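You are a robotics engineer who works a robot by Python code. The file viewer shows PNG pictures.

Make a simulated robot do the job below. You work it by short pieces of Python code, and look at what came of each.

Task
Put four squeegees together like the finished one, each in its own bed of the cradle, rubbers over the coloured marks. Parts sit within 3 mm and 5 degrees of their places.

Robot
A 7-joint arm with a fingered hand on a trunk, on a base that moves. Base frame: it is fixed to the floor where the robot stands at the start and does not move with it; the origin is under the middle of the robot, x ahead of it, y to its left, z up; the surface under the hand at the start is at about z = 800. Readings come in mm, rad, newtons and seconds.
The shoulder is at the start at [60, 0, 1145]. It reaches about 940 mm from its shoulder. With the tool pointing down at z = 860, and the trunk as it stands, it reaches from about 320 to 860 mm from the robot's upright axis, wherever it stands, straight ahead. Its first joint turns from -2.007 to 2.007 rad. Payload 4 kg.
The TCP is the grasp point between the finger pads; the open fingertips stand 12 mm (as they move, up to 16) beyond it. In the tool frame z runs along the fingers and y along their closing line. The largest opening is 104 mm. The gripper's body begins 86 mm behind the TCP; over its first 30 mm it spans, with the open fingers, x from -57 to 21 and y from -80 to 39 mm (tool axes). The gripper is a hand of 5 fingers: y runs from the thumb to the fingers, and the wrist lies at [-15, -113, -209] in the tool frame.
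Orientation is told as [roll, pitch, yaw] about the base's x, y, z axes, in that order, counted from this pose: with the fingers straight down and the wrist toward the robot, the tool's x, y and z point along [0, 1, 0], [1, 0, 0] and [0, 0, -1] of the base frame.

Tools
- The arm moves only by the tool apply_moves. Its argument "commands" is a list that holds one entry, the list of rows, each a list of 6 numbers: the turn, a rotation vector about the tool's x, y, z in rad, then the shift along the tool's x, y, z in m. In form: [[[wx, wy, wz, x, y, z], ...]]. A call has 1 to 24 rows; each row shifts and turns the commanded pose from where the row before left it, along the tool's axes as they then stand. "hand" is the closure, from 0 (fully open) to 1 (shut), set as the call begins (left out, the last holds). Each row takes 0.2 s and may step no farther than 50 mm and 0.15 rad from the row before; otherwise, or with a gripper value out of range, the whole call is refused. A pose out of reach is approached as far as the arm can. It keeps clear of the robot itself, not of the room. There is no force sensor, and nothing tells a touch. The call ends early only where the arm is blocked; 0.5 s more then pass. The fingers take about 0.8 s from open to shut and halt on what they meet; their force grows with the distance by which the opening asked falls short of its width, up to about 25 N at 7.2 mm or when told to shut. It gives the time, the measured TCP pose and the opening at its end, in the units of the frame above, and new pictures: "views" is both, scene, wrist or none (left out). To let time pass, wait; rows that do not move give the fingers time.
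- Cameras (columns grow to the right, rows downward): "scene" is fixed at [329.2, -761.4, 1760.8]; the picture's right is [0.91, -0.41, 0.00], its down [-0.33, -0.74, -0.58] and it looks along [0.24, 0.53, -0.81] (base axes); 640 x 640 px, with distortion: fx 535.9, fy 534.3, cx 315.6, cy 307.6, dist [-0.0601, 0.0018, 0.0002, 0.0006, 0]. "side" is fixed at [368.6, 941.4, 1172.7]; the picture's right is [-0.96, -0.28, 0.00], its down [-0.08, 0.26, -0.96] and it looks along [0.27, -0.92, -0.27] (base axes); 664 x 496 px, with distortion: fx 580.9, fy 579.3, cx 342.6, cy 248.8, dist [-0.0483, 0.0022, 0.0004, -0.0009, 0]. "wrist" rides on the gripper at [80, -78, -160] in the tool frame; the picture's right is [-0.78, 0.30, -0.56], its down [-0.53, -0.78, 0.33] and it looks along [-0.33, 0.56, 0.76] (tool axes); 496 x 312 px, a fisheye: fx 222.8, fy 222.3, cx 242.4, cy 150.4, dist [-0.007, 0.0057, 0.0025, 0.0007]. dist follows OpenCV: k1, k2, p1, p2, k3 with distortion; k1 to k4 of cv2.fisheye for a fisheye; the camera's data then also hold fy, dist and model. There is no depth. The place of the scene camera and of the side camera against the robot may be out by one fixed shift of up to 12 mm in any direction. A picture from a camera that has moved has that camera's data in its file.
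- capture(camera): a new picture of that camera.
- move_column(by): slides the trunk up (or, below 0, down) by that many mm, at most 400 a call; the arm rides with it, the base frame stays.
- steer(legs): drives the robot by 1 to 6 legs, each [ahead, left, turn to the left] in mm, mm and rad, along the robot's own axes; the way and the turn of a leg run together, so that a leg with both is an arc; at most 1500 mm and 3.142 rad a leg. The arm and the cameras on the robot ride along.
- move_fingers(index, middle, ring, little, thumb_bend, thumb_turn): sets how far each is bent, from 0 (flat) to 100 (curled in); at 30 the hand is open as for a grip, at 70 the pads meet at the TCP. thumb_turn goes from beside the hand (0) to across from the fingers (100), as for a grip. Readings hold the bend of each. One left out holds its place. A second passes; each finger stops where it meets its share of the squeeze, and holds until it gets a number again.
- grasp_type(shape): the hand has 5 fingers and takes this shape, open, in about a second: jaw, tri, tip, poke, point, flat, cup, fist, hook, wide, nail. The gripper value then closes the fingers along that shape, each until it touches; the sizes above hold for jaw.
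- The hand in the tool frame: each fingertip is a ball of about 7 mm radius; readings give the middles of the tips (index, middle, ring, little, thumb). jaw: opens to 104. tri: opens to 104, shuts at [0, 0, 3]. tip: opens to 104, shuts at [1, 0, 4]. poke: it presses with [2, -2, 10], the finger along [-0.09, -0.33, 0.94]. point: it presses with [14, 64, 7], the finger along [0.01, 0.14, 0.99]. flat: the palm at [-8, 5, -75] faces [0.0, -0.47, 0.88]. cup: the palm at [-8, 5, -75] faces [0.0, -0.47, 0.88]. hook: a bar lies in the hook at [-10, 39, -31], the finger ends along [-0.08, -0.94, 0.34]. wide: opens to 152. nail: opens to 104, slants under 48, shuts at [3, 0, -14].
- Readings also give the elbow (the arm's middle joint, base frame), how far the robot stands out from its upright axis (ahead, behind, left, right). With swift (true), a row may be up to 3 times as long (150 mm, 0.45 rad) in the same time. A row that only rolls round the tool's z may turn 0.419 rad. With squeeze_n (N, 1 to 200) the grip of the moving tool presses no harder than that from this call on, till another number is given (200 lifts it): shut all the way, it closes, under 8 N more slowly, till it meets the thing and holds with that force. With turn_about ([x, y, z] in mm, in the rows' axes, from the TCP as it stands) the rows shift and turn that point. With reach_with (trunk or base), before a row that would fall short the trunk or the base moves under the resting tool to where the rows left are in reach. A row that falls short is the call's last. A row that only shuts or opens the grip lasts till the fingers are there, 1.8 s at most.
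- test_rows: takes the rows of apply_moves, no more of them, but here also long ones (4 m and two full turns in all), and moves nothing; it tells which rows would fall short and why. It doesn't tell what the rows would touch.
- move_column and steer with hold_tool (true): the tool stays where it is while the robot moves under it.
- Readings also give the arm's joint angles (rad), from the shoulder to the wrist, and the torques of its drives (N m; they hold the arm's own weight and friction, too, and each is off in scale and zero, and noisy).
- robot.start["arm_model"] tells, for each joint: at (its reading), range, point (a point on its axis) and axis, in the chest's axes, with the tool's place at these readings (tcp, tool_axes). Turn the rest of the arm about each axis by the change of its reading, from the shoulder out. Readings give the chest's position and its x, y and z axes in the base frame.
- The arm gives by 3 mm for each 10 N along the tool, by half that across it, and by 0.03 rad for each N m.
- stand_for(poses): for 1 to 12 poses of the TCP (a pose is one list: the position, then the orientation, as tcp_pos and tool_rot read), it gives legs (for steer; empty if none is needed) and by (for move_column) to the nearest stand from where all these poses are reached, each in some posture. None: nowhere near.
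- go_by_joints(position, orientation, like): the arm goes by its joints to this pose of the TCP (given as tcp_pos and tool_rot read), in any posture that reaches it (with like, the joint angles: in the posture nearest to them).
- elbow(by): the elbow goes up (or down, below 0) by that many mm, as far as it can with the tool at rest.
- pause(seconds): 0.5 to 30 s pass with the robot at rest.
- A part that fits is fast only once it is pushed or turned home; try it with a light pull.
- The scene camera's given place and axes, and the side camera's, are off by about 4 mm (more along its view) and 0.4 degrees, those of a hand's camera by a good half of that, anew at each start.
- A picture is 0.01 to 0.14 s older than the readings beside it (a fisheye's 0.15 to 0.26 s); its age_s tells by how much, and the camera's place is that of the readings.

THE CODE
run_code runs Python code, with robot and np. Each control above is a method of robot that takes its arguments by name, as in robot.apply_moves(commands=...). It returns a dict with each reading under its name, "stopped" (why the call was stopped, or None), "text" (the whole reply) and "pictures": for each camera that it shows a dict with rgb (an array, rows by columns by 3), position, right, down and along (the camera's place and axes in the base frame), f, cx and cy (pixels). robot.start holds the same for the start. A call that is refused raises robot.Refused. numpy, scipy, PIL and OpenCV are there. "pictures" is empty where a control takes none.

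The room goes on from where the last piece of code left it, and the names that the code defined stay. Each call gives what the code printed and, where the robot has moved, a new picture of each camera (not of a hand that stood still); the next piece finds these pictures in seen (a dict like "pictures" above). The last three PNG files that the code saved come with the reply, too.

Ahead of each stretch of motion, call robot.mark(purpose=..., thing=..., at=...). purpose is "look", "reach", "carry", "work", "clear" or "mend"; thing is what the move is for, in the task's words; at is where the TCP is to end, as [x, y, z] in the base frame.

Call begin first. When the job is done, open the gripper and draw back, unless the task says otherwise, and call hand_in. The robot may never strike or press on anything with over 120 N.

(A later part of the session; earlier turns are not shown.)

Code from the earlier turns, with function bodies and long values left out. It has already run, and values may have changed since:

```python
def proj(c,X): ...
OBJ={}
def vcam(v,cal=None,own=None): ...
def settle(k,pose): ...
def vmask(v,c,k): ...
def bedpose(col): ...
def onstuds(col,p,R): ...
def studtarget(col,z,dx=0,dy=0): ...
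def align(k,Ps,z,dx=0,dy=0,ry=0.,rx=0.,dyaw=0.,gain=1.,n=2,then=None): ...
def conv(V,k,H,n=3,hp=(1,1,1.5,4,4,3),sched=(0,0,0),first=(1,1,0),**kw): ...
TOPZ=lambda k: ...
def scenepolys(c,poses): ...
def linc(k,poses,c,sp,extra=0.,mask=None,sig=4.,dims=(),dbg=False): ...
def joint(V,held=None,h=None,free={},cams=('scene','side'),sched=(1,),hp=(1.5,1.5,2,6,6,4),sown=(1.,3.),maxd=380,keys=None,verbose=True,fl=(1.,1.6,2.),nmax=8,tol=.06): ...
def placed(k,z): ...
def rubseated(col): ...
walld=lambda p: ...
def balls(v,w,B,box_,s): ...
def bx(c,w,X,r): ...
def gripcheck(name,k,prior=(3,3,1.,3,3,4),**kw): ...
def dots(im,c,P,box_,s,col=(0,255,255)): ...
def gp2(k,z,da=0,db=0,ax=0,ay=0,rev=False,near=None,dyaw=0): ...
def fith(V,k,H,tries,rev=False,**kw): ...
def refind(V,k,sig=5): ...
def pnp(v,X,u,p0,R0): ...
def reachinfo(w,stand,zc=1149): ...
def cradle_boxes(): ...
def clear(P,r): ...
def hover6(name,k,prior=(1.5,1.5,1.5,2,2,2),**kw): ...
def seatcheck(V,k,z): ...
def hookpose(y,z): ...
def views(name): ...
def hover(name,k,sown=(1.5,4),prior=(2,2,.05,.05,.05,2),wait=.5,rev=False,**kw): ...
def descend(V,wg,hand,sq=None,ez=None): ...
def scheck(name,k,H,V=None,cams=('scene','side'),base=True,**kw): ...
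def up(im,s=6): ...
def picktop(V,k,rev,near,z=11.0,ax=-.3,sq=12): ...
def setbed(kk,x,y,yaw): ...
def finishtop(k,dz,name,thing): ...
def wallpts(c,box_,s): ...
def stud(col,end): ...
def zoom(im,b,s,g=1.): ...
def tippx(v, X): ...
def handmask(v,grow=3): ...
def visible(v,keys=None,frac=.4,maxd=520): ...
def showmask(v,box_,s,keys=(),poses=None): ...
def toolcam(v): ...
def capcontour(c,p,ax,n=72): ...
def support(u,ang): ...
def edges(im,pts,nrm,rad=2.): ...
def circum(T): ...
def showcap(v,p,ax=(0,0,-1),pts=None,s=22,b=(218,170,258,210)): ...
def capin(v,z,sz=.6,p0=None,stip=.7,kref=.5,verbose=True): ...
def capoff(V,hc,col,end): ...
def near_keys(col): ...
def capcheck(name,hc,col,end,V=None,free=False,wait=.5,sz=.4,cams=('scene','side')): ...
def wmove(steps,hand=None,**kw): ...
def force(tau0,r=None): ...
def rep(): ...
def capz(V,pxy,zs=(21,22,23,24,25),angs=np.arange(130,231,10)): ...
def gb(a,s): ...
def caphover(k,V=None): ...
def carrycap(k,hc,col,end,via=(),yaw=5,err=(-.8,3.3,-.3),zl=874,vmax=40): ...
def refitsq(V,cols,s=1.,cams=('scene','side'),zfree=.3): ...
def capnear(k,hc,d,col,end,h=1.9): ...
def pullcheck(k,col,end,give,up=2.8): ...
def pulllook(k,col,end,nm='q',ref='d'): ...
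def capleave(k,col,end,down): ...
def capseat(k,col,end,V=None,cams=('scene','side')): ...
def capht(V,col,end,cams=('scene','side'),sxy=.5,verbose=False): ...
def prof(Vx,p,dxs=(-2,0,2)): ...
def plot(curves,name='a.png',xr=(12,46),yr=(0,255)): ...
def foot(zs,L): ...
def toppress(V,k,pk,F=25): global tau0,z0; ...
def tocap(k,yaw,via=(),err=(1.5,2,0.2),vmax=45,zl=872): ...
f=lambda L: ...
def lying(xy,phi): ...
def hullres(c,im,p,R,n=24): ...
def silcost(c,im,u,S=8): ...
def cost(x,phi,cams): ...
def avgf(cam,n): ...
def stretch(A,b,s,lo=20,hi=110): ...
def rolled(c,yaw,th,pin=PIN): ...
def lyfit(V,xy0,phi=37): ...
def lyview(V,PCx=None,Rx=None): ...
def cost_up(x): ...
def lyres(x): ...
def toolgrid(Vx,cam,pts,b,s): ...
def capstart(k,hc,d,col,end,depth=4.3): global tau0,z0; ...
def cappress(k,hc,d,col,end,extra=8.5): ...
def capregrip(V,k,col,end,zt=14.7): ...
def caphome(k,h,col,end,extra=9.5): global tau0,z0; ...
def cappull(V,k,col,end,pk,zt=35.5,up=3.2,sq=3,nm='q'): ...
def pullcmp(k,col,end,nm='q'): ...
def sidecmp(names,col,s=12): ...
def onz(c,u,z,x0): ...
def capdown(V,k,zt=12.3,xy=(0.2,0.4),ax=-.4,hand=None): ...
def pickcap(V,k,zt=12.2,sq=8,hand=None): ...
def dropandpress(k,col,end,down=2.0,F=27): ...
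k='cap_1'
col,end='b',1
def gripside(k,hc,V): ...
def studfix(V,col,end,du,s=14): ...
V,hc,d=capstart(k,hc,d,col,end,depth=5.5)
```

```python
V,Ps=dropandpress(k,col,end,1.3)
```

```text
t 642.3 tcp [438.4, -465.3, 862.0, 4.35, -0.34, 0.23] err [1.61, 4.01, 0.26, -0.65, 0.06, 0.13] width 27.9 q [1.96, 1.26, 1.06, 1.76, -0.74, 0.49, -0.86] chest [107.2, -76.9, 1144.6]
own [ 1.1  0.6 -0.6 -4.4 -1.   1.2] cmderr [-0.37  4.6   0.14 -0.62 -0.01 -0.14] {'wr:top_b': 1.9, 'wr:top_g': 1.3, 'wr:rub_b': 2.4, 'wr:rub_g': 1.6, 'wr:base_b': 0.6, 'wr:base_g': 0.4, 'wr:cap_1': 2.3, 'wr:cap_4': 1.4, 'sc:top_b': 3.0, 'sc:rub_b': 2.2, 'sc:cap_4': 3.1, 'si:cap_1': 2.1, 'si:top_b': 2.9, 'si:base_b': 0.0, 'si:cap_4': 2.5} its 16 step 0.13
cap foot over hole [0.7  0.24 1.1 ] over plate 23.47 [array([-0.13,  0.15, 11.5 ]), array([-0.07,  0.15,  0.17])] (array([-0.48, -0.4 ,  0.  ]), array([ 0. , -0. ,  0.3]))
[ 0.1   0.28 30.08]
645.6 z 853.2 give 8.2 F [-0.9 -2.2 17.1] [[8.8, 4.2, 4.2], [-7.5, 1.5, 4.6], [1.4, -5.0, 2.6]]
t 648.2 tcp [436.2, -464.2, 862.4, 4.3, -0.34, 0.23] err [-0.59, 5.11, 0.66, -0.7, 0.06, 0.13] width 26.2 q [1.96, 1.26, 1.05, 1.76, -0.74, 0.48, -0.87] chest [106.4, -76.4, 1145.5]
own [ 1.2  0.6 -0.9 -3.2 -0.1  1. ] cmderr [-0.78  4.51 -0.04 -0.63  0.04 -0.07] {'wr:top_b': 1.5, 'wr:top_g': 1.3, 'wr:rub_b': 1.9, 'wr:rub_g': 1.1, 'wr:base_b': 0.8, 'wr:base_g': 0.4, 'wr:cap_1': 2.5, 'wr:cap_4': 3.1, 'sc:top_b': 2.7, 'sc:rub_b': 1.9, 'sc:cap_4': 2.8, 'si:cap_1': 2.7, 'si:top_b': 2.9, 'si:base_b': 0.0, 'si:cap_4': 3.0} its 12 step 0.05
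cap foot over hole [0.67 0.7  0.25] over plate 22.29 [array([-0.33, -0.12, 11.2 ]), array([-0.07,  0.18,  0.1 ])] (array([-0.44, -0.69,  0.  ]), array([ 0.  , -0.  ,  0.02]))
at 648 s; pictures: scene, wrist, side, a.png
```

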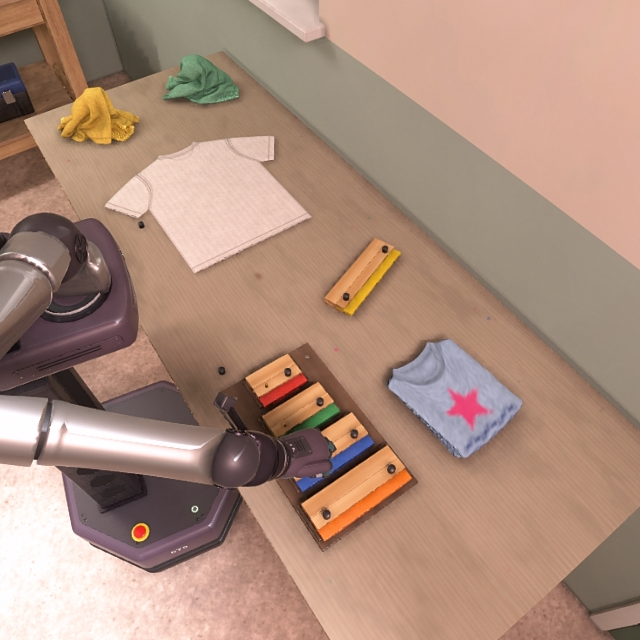

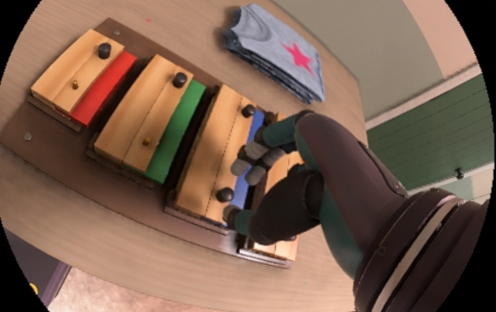

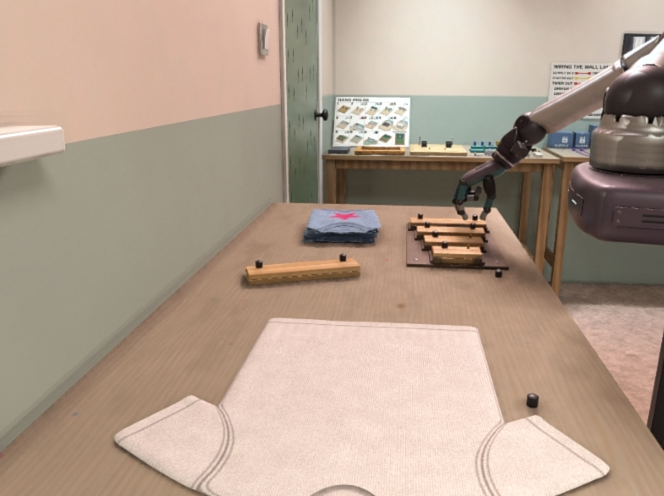

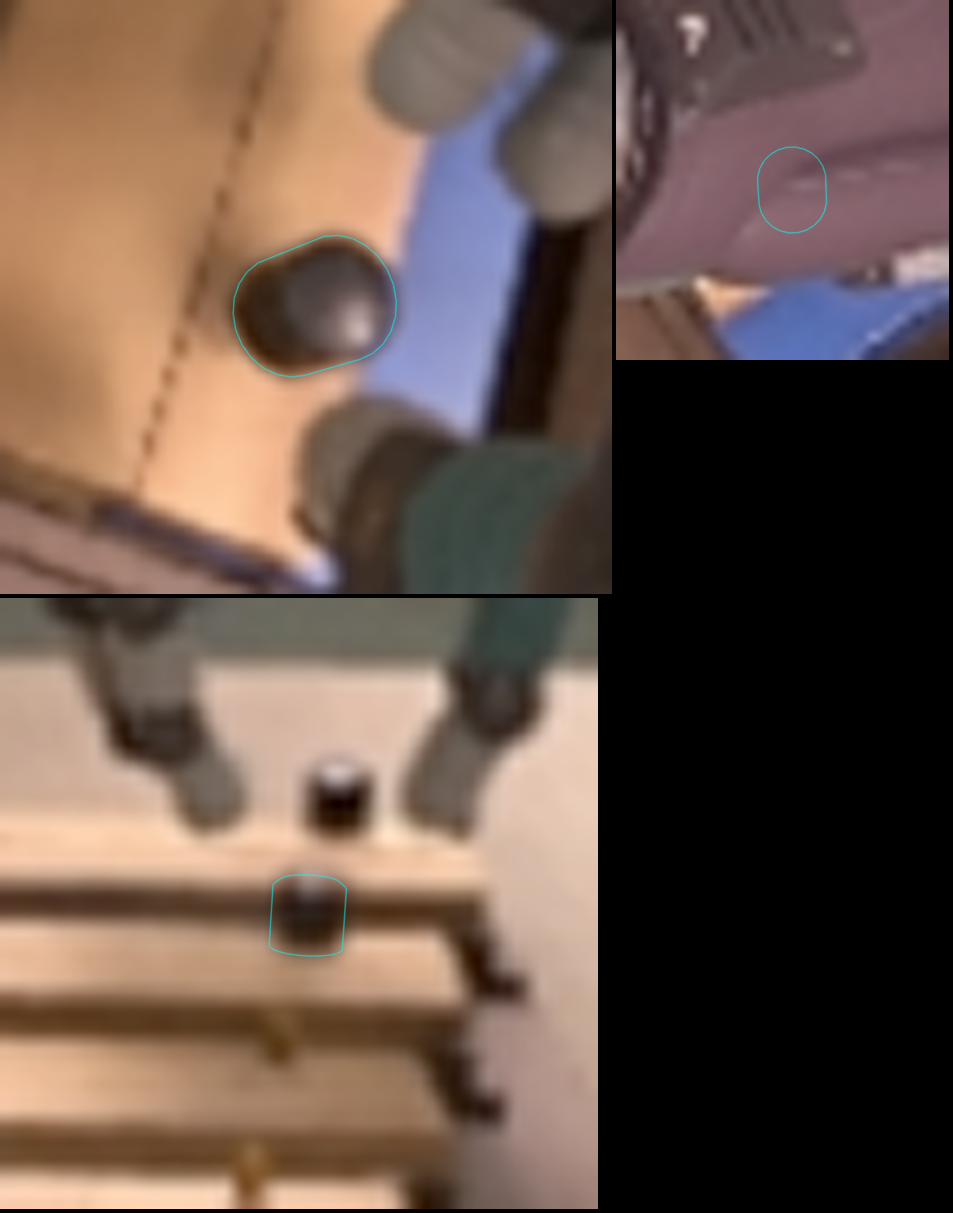

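```python
V,Pq=cappull(V,k,col,end,Ps[k][0],zt=34.6,up=3.4,nm='q')
pullcmp(k,col,end);sidecmp([k+'p',k+'q0',k+'q'],col)
```

```text
g [0.2 1.1] dz -18.8
t 650.9 tcp [435.3, -463.7, 843.6, 4.18, -0.4, 0.17] err [-1.65, 4.56, 0.63, -0.82, -0.0, 0.07] width 5.0 q [1.94, 1.29, 1.02, 1.75, -0.75, 0.45, -0.88] chest [106.6, -76.4, 1145.5]
  bend [69.0, 69.0, 97.0, 97.0, 66.0, 100.0] tips [[9.1, 7.9, 4.6], [-7.3, 6.7, 4.8], [-24.7, -6.1, -58.2], [-36.0, -8.3, -64.1], [-0.9, -15.0, 3.1]] tau [-0.61, -16.0, 5.26, -2.44, 0.05, -0.55, -0.26]
own [ 0.4 -0.5 -0.5 -1.7 -2.1  1.1] cmderr [-0.03  4.45 -0.76 -0.6  -0.14  0.02] {'wr:top_b': 2.9, 'wr:top_g': 0.9, 'wr:rub_g': 0.7, 'wr:base_g': 0.7, 'sc:top_b': 2.3, 'si:top_b': 3.9} its 9 step 0.06
{'far': [0.66, 0.79, 11.15], 'near': [0.59, 0.01, 15.08], 'rot': [-0.39, -2.04, -0.41]} tool [ 0.6 -0.  37.3]
cap in hand [-0.04 -1.44 12.56] tips [ 0.43 -1.95] 13.12 res [-0.0, -0.1, 0.2, -0.0, 0.1, -0.1, 0.0, 0.1, -0.1, -0.1, -0.1, 0.0, 0.1]
own [ 0.5  0.7 -0.3  0.4 -3.4  2.7] cmderr [-0.57  4.59 -0.11 -0.55 -0.27  0.08] {'wr:top_b': 2.2, 'wr:top_g': 1.3, 'wr:rub_g': 1.0, 'wr:base_g': 1.6, 'sc:top_b': 2.4, 'si:top_b': 2.9} its 14 step 0.04
q0 {'far': [0.69, 0.73, 11.06], 'near': [0.67, 0.1, 13.3], 'rot': [-0.44, -1.16, -0.33]} tool [ 0.   0.1 34.5]
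own [ 0.4 -0.4 -0.6 -3.2 -3.5  1.2] cmderr [-0.01  4.47 -0.83 -0.59 -0.22 -0.07] {'wr:top_b': 3.0, 'wr:top_g': 1.2, 'wr:rub_g': 1.0, 'wr:base_g': 0.5, 'sc:top_b': 2.2, 'si:top_b': 4.1} its 14 step 0.03
q {'far': [0.69, 0.78, 11.45], 'near': [0.63, 0.18, 14.98], 'rot': [-0.03, -1.84, -0.31]} tool [ 0.6 -0.  37.2]
cap_1p [230.93, 231.06, 231.23, 231.34, 231.37, 231.67, 231.79, 231.79]
cap_1q0 [230.89, 230.99, 231.23, 231.31, 231.52, 231.67, 231.84, 231.8]
cap_1q [230.71, 230.98, 231.01, 231.1, 231.07, 231.15, 231.18, 231.24]
at 652 s; pictures: scene, wrist, side, a.png
```

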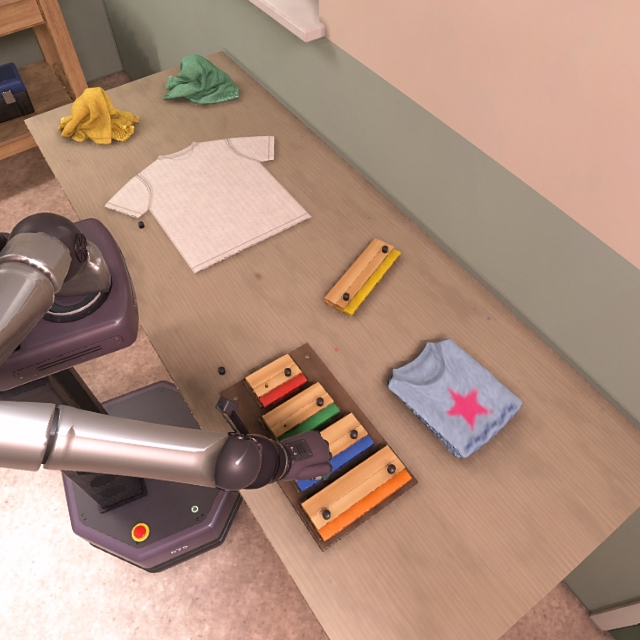

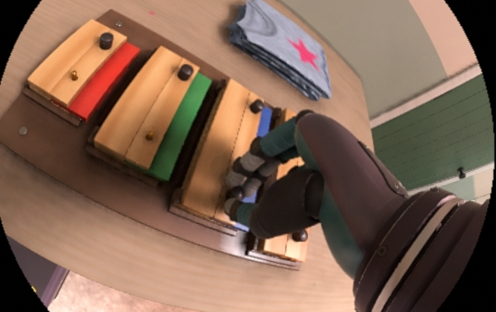

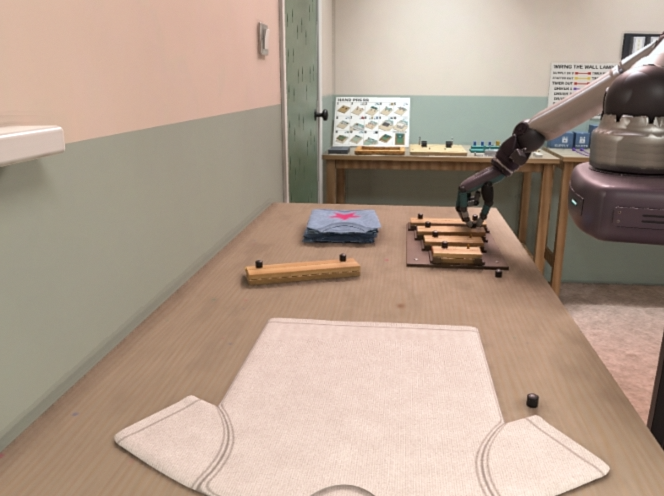

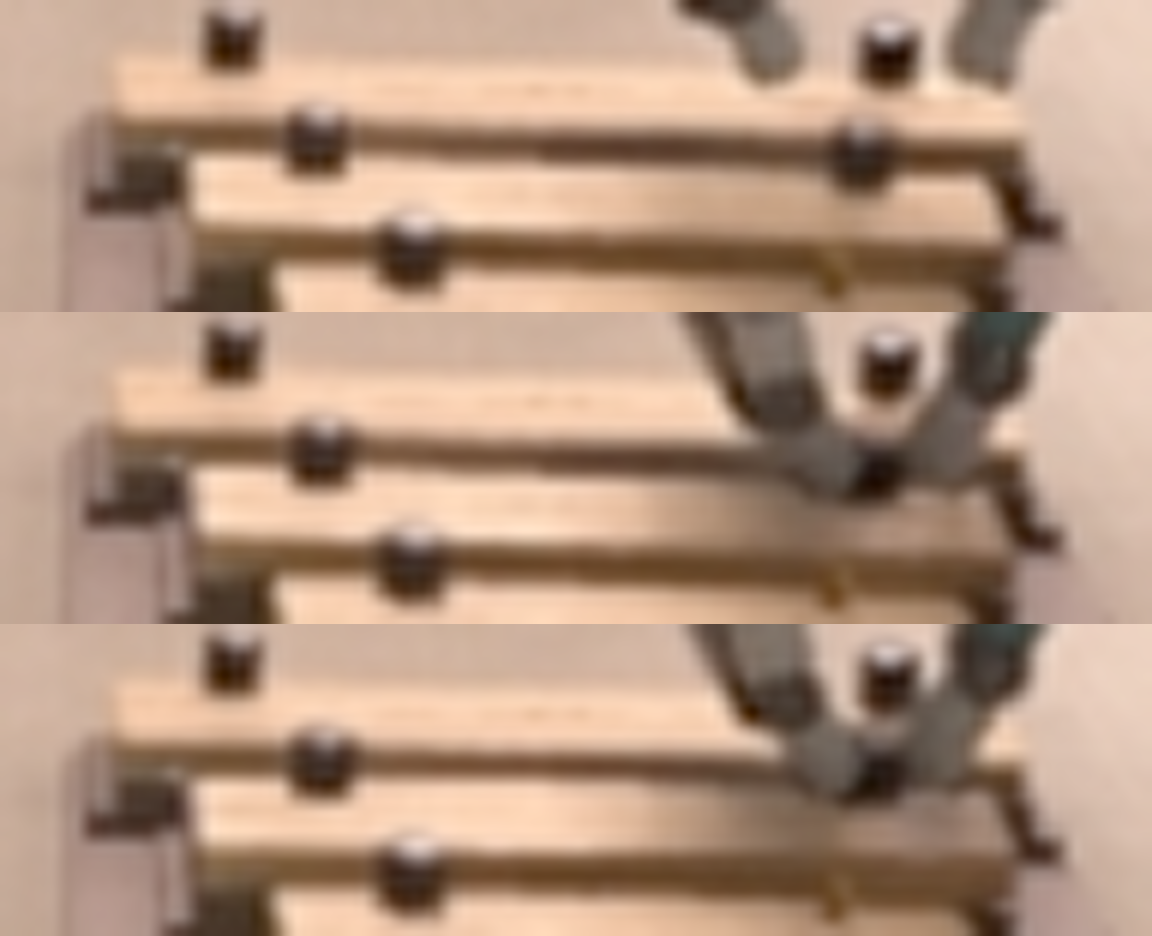

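```python
V,Ps=capleave(k,col,end,2.9)
sidecmp([k+'p',k+'f'],col)
assert 21.8<Ps[k][0][2]-stud(col,end)[2]<23.2
k='cap_0';col,end='g',1
V=tocap(k,-20,via=[(485,-230,3),(465,80,-14)],err=(4.5,4.5,-.7))
```

```text
t 655.5 tcp [437.4, -463.2, 860.6, 4.35, -0.4, 0.23] err [0.45, 5.06, 0.13, -0.65, -0.0, 0.13] width 25.2 q [1.95, 1.25, 1.05, 1.76, -0.73, 0.48, -0.87] chest [106.4, -76.3, 1145.5]
own [ 0.7  0.3 -1.5 -1.6  0.8  1.4] cmderr [-0.53  4.2  -0.31 -0.61  0.05 -0.02] {'wr:top_b': 1.5, 'wr:top_g': 1.0, 'wr:rub_b': 2.0, 'wr:rub_g': 1.1, 'wr:base_b': 0.7, 'wr:base_g': 0.2, 'wr:cap_1': 1.8, 'wr:cap_4': 1.2, 'sc:top_b': 1.3, 'sc:rub_b': 1.8, 'sc:cap_4': 3.4, 'si:cap_1': 2.9, 'si:top_b': 2.7, 'si:base_b': 0.0, 'si:cap_4': 2.7} its 16 step 0.1
cap foot over hole [0.41 0.82 0.33] over plate 22.41 [array([ 0.73,  0.26, 11.05]), array([-0.03, -0.02,  0.11])] (array([-0.26, -0.45,  0.  ]), array([-0.  ,  0.  , -0.03]))
cap_1p [230.99, 231.13, 231.26, 231.34, 231.51, 231.69, 231.8, 231.85]
cap_1f [230.94, 231.13, 231.23, 231.31, 231.51, 231.66, 231.83, 231.83]
t 661.2 tcp [314.5, 281.6, 834.6, -20.0, -0.57, -0.17] err [5.78, 5.74, 1.94, 0.0, -0.07, -0.17] width 25.2 q [-0.79, 1.13, 0.85, 1.94, 1.62, -1.41, -0.24] chest [107.8, -74.7, 1143.3]
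  bend [59.0, 60.0, 95.0, 96.0, 60.0, 100.0] tips [[7.7, 20.8, 3.7], [-9.4, 19.7, 4.0], [-24.8, -6.9, -55.8], [-35.6, -8.7, -61.5], [-0.8, -21.0, 2.9]] tau [-1.05, -15.32, 3.07, -3.12, -0.35, -1.07, -0.29]
own [ 0.6 -1.1 -0.7 -0.7 -0.1  0. ] cmderr [ 5.77  4.77  1.06 -0.14 -0.15 -0.19] {'wr:cap_0': 2.5, 'sc:cap_0': 0.9, 'si:cap_0': 1.5} its 5 step 0.05
moved [0.16 0.46 0.01] in tool [-0.09 -1.48 32.24] [28.8 28.5 29.1]
at 661 s; pictures: scene, wrist, side, a.png
```

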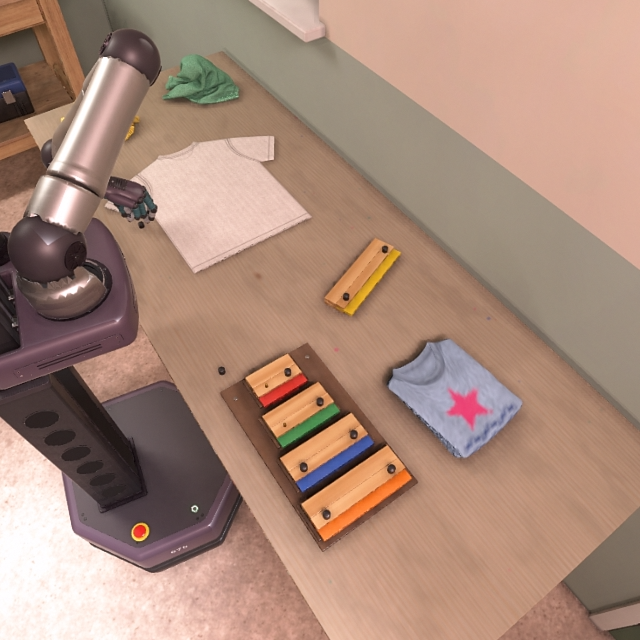

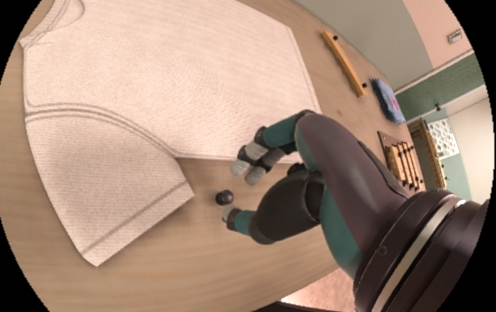

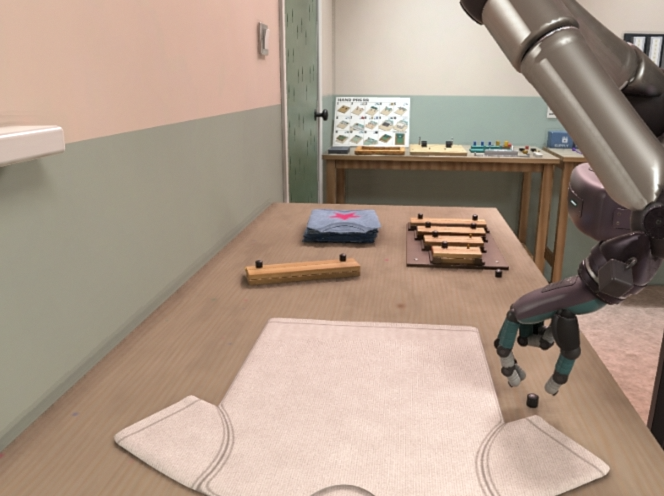

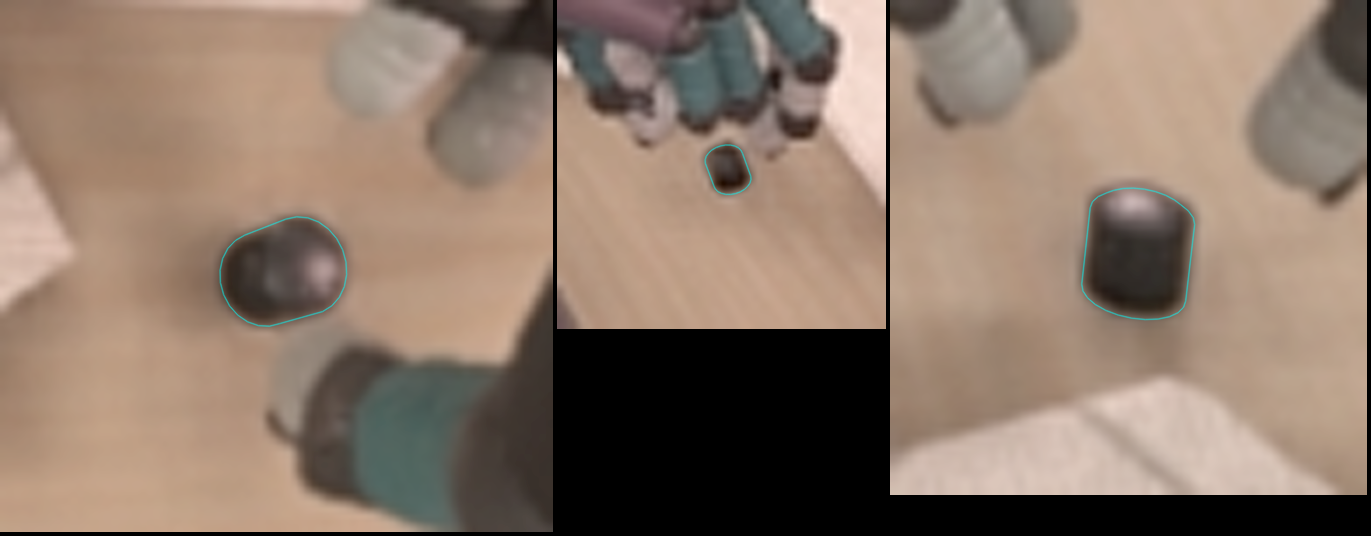

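```python
V,hc=pickcap(V,k,zt=12.4)
gripside(k,hc,V)
```

```text
t 664.0 tcp [313.4, 281.9, 813.1, -20.45, 0.23, 0.23] err [6.32, 5.45, 0.29, -0.45, 0.18, 0.03] width 5.8 q [-0.8, 1.18, 0.82, 1.92, 1.59, -1.38, -0.21] chest [107.8, -74.7, 1143.3]
  bend [69.0, 68.0, 99.0, 100.0, 67.0, 100.0] tips [[8.9, 7.5, 3.8], [-9.9, 10.2, 3.5], [-25.1, -6.5, -61.4], [-36.4, -7.5, -67.3], [-0.6, -9.7, 2.7]] tau [-1.09, -15.63, 3.1, -2.65, -0.32, -1.06, -0.32]
cap by reading [ 0.37  1.24 12.18]
cap in hand [-0.71  2.49 12.4 ] tips [-1.48  2.01] 11.74 res [0.2, 0.1, -0.2, 1.2, 0.5, 0.3, 0.1, -0.1, 0.1, 0.4, 0.6, 0.7, 0.3]
at 664 s; pictures: scene, wrist, side, b.png, a.png
```

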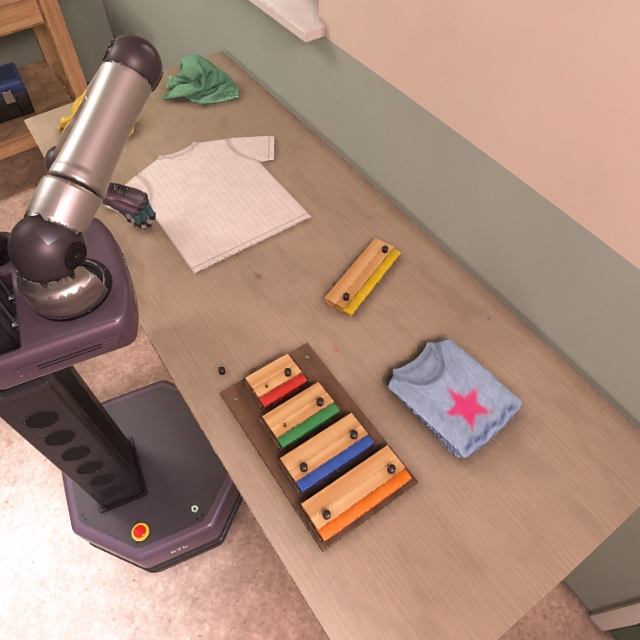

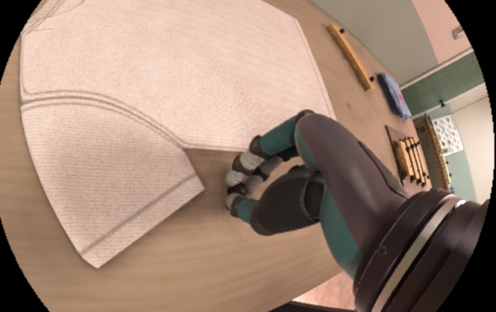

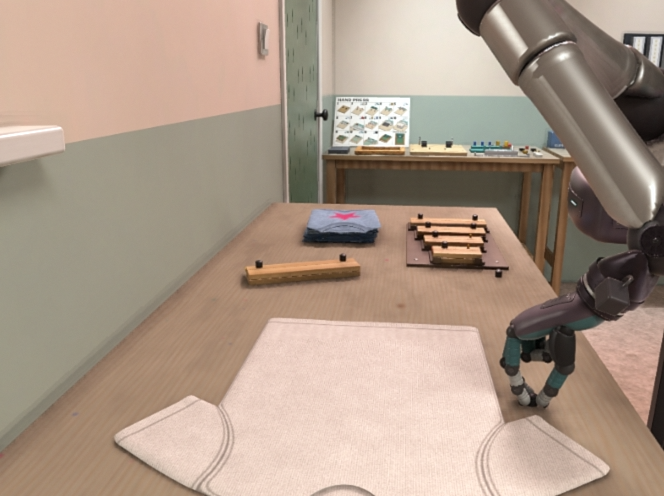

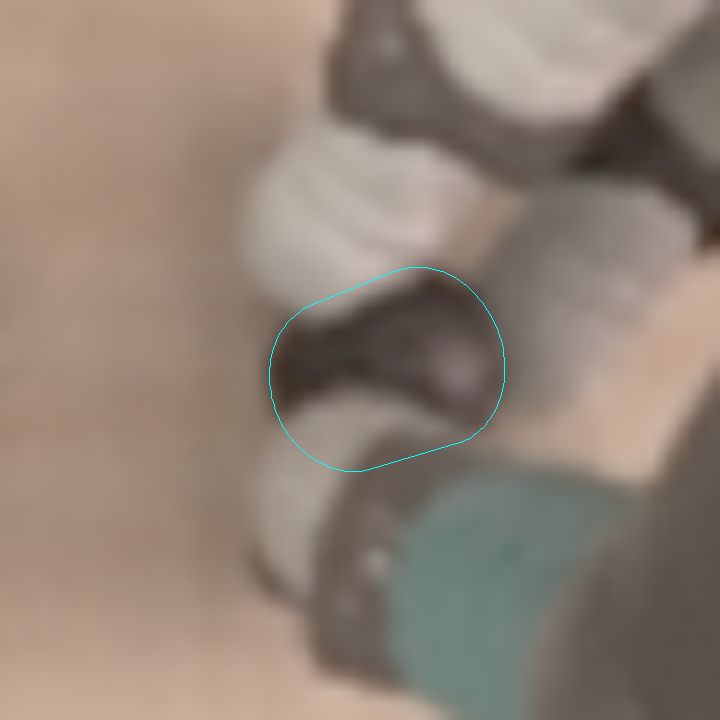

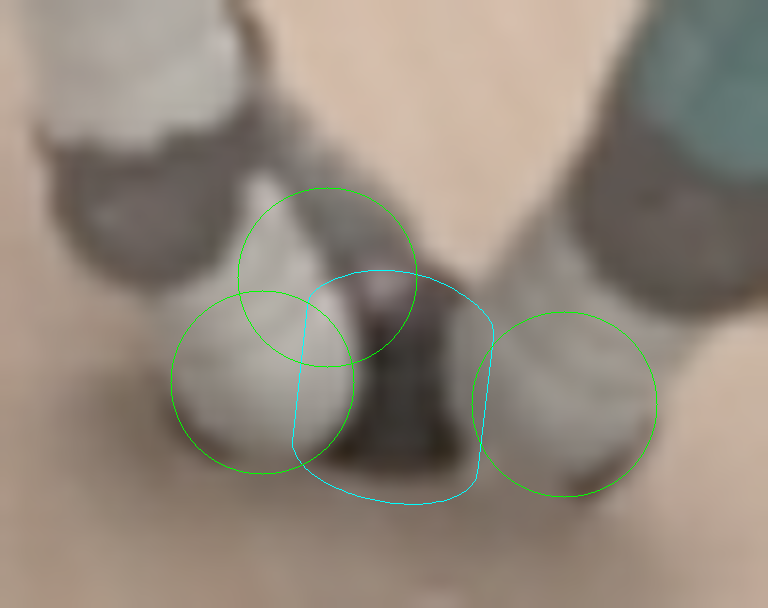

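```python
hc=capin(V['wrist'],11.7,sz=.4)
V,hc,d=carrycap(k,hc,col,end,via=[(465,80,-14),(480,-210,3)],yaw=5,err=(0,5,0))
```

```text
cap in hand [-0.42  2.22 11.84] tips [-1.48  2.01] 11.74 res [0.2, 0.0, -0.2, 1.2, 0.5, 0.3, 0.1, -0.1, 0.1, 0.4, 0.5, 0.6, 0.3]
t 670.0 tcp [434.3, -374.9, 869.6, 4.47, -0.46, 0.11] err [1.16, 4.7, 0.18, -0.53, -0.06, 0.01] width 5.4 q [1.94, 1.1, 0.99, 2.05, -0.86, 0.26, -0.62] chest [108.1, -77.3, 1144.7]
  bend [70.0, 69.0, 100.0, 100.0, 68.0, 100.0] tips [[8.9, 7.5, 3.8], [-9.4, 9.2, 4.0], [-25.6, -5.2, -65.2], [-37.2, -5.9, -69.5], [-0.6, -9.7, 2.7]] tau [-1.05, -13.41, 4.83, -3.33, -0.01, -0.87, -0.34]
cap in hand [-0.3   2.59 11.78] tips [-0.87  1.67] 11.38 res [0.2, 0.1, 0.1, 0.1, 0.1, 0.2, 0.4, -0.0, -0.3, 0.1, 0.4, 0.5, 0.4]
own [ 0.4 -0.2 -0.  -0.4 -1.9  1.9] cmderr [-1.27  4.45  0.48 -0.45 -0.11  0.05] {'wr:top_r': 2.8, 'wr:top_g': 2.1, 'wr:rub_r': 2.5, 'wr:rub_g': 1.3, 'wr:base_g': 2.5, 'wr:base_r': 1.7, 'sc:top_g': 2.8, 'sc:base_g': 0.0, 'si:top_g': 3.0, 'si:base_g': 0.0} its 14 step 0.1
top_g (array([ 0.44,  0.34, 11.46]), array([0.16, 0.21, 0.67]))
base_g (array([-0.07,  0.11,  0.01]), array([-0.  , -0.  ,  0.81]))
cap over stud tip [-1.09 -0.49 18.55]
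at 670 s; pictures: scene, wrist, side, a.png
```

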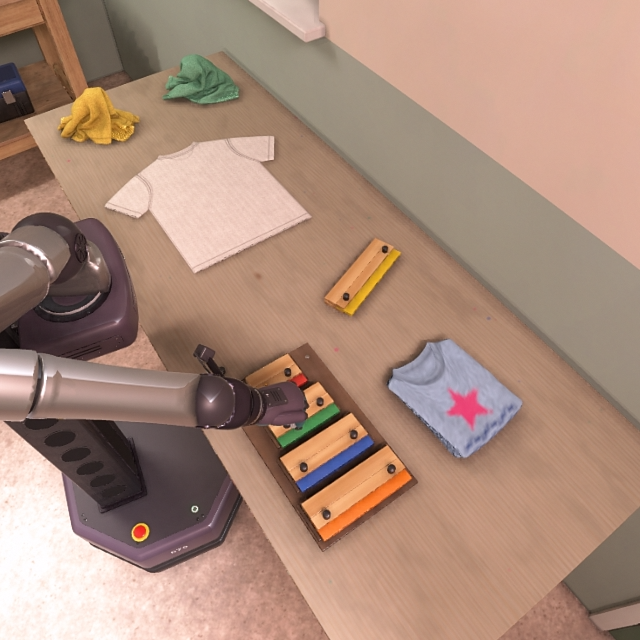

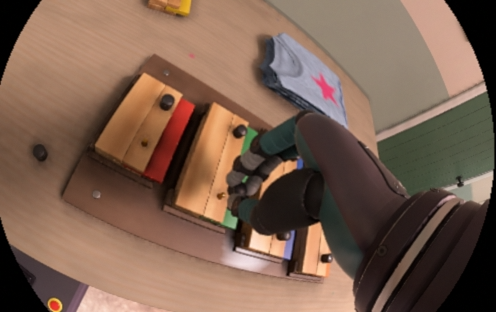

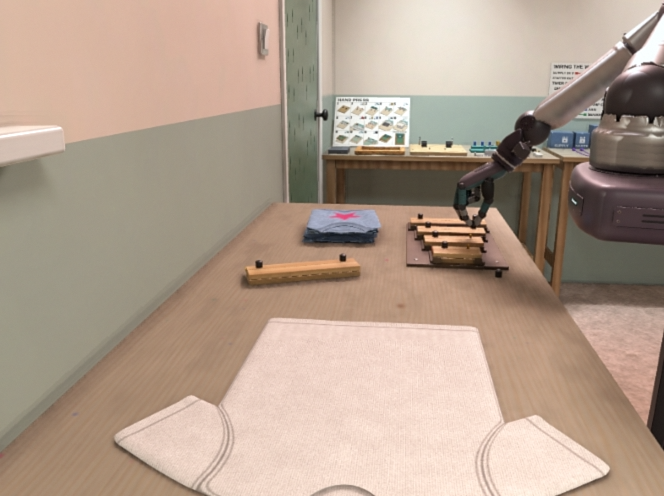

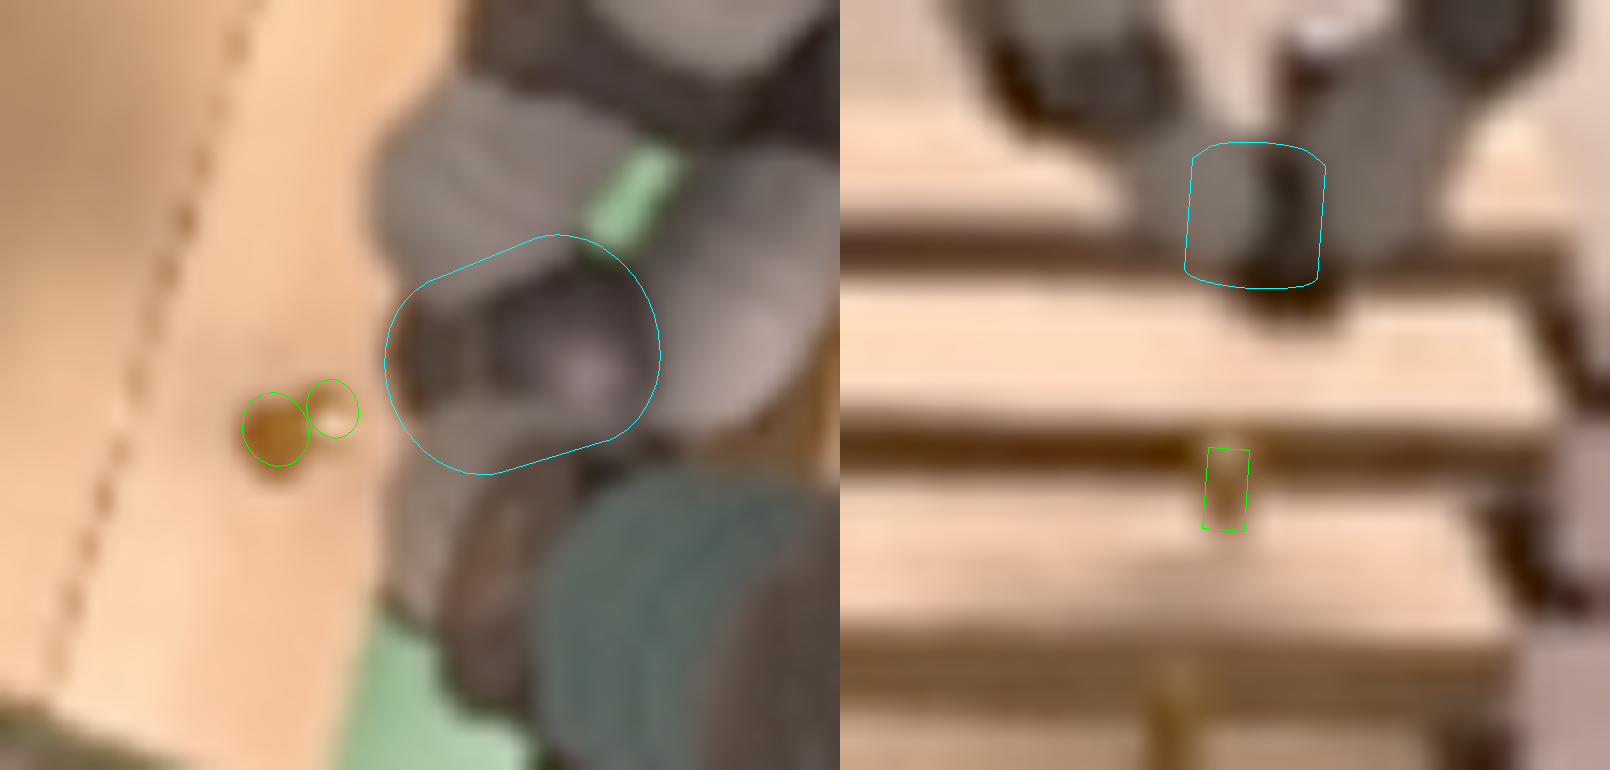

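```python
studfix(V,col,end,(-1,6));d=capoff(V,hc,col,end);print(d.round(2))
V,hc,d=capnear(k,hc,d,col,end)
```

```text
stud shift [-0.44 -0.13  0.  ]
[-0.64 -0.35 18.55]
t 671.6 tcp [434.7, -373.5, 853.6, 4.47, -0.46, 0.11] err [0.98, 5.78, 0.83, -0.53, -0.06, 0.01] width 5.5 q [1.91, 1.12, 0.94, 2.04, -0.88, 0.22, -0.62] chest [108.2, -77.3, 1144.7]
  bend [70.0, 69.0, 100.0, 100.0, 68.0, 100.0] tips [[8.9, 7.5, 3.8], [-9.3, 8.6, 3.1], [-26.1, -4.0, -66.3], [-37.2, -5.9, -69.5], [-0.6, -9.7, 2.7]] tau [-1.0, -13.97, 4.7, -2.85, -0.01, -0.87, -0.31]
cap in hand [-0.28  2.55 11.67] tips [-0.59  1.52] 11.22 res [0.3, 0.2, 0.2, -0.0, 0.0, 0.2, 0.4, 0.4, 0.0, 0.2, 0.6, 0.8, 0.6]
own [ 0.4 -0.2 -0.2 -0.5  0.6  0.3] cmderr [-0.65  4.7   0.96 -0.6   0.06  0.04] {'wr:top_r': 4.0, 'wr:top_g': 4.7, 'wr:rub_r': 1.2, 'wr:rub_g': 1.9, 'wr:base_g': 1.2, 'wr:base_r': 0.5} its 4 step 0.0
cap over stud tip [0.48 0.22 2.48]
at 672 s; pictures: scene, wrist, side, a.png
```

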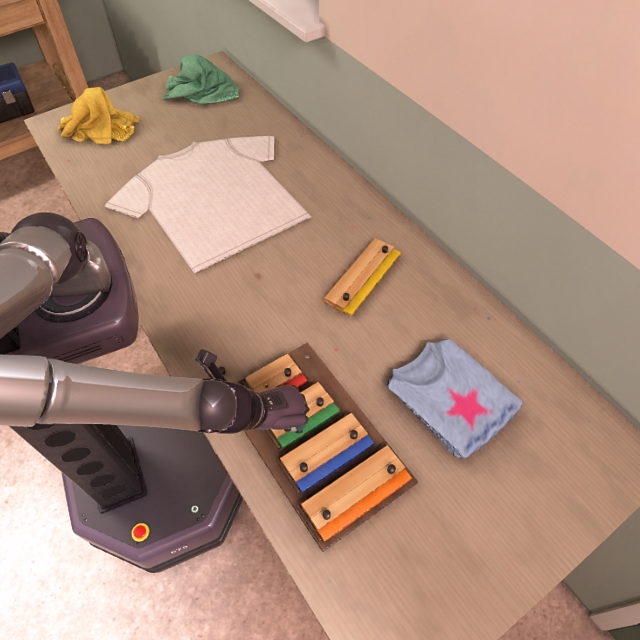

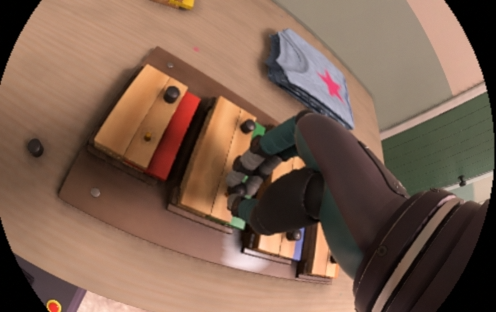

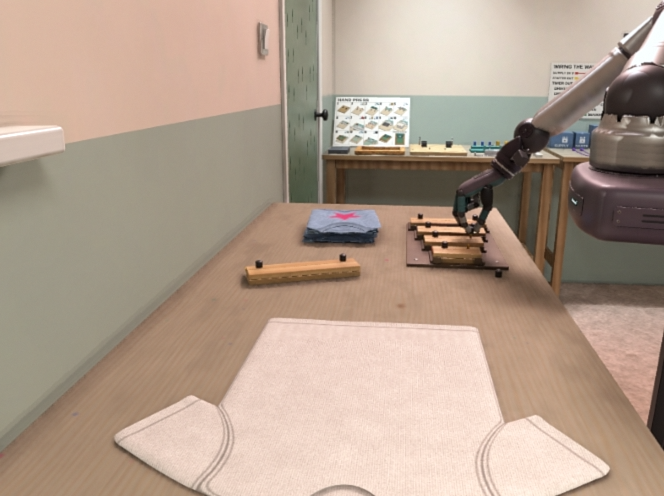

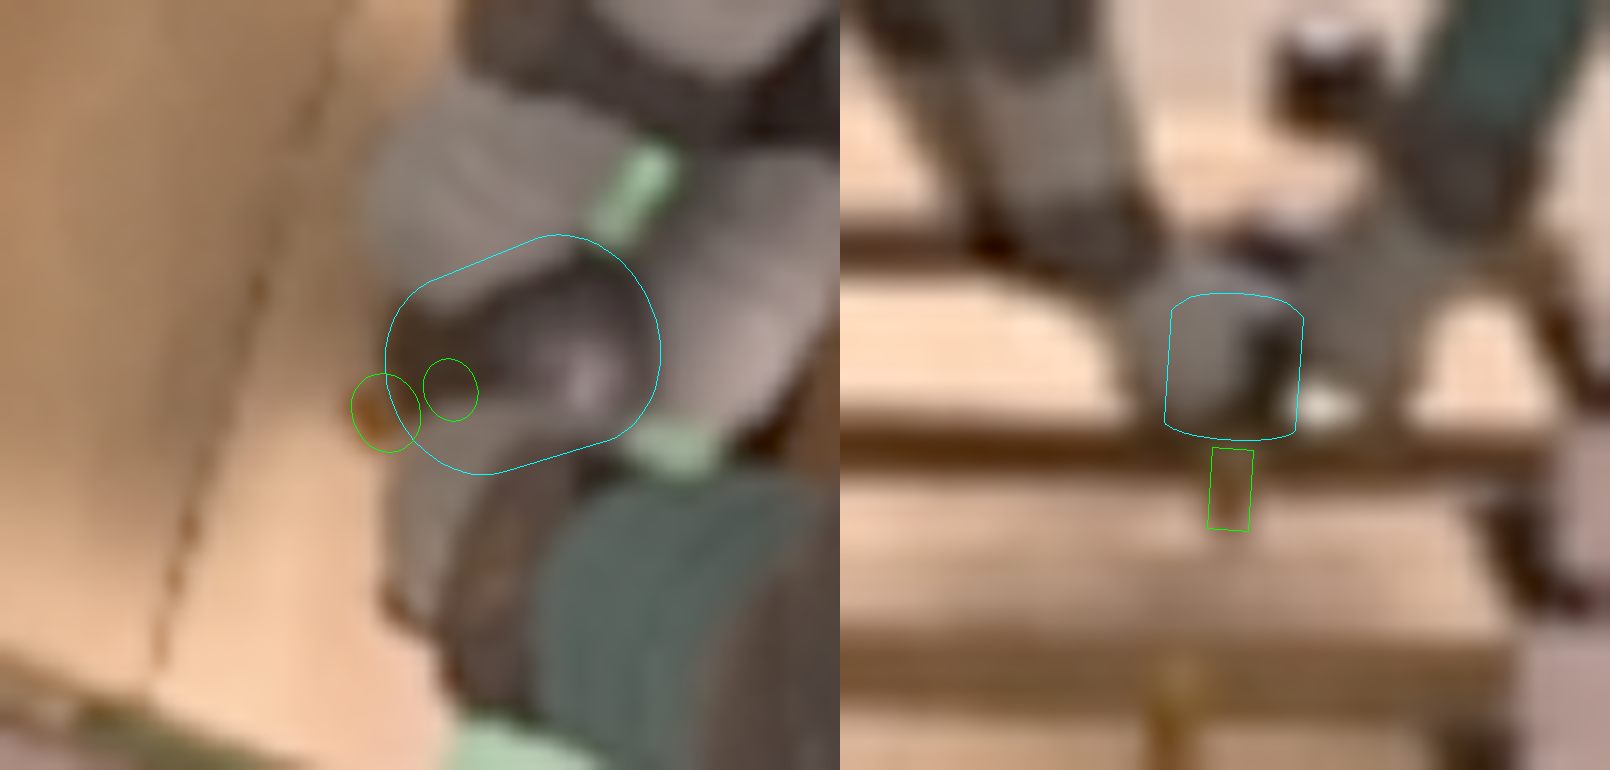

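```python
V,hc,d=capstart(k,hc,d,col,end,depth=5.3)
```

```text
t 673.5 tcp [433.7, -374.2, 844.2, 4.47, -0.46, 0.11] err [0.36, 5.26, -0.79, -0.53, -0.06, 0.01] width 5.7 q [1.9, 1.14, 0.92, 2.04, -0.89, 0.2, -0.62] chest [108.2, -77.3, 1144.7]
  bend [70.0, 70.0, 100.0, 100.0, 68.0, 100.0] tips [[8.9, 7.5, 3.8], [-8.7, 7.8, 2.9], [-26.1, -4.0, -66.3], [-37.2, -5.9, -69.5], [-0.6, -9.7, 2.7]] tau [-1.02, -13.85, 4.84, -2.74, -0.02, -0.93, -0.29]
cap in hand [ 0.04  2.01 10.92] tips [-0.01  1.2 ] 10.91 res [0.0, 0.3, 0.1, 0.3, 0.0, 0.2, 0.3, 0.2, -0.0, 0.2, 0.4, 0.6, 0.4]
own [ 0.  -0.2  0.   5.4 -7.8  2. ] cmderr [-1.31  4.42  0.24 -0.45 -0.39  0.24] {'wr:top_r': 3.6, 'wr:top_g': 4.5, 'wr:rub_r': 3.4, 'wr:rub_g': 3.5, 'wr:base_g': 3.9, 'wr:base_r': 2.3} its 4 step 0.0
cap over stud tip [-1.05  0.1  -5.25]
673.5 z 844.2 give -1.6 F [-0.3 -0.1  0. ] [[8.9, 7.5, 3.8], [-8.7, 7.8, 2.9], [-0.6, -9.7, 2.7]]
in-hand change [ 0.32 -0.54 -0.75]
at 674 s; pictures: scene, wrist, side, a.png
```

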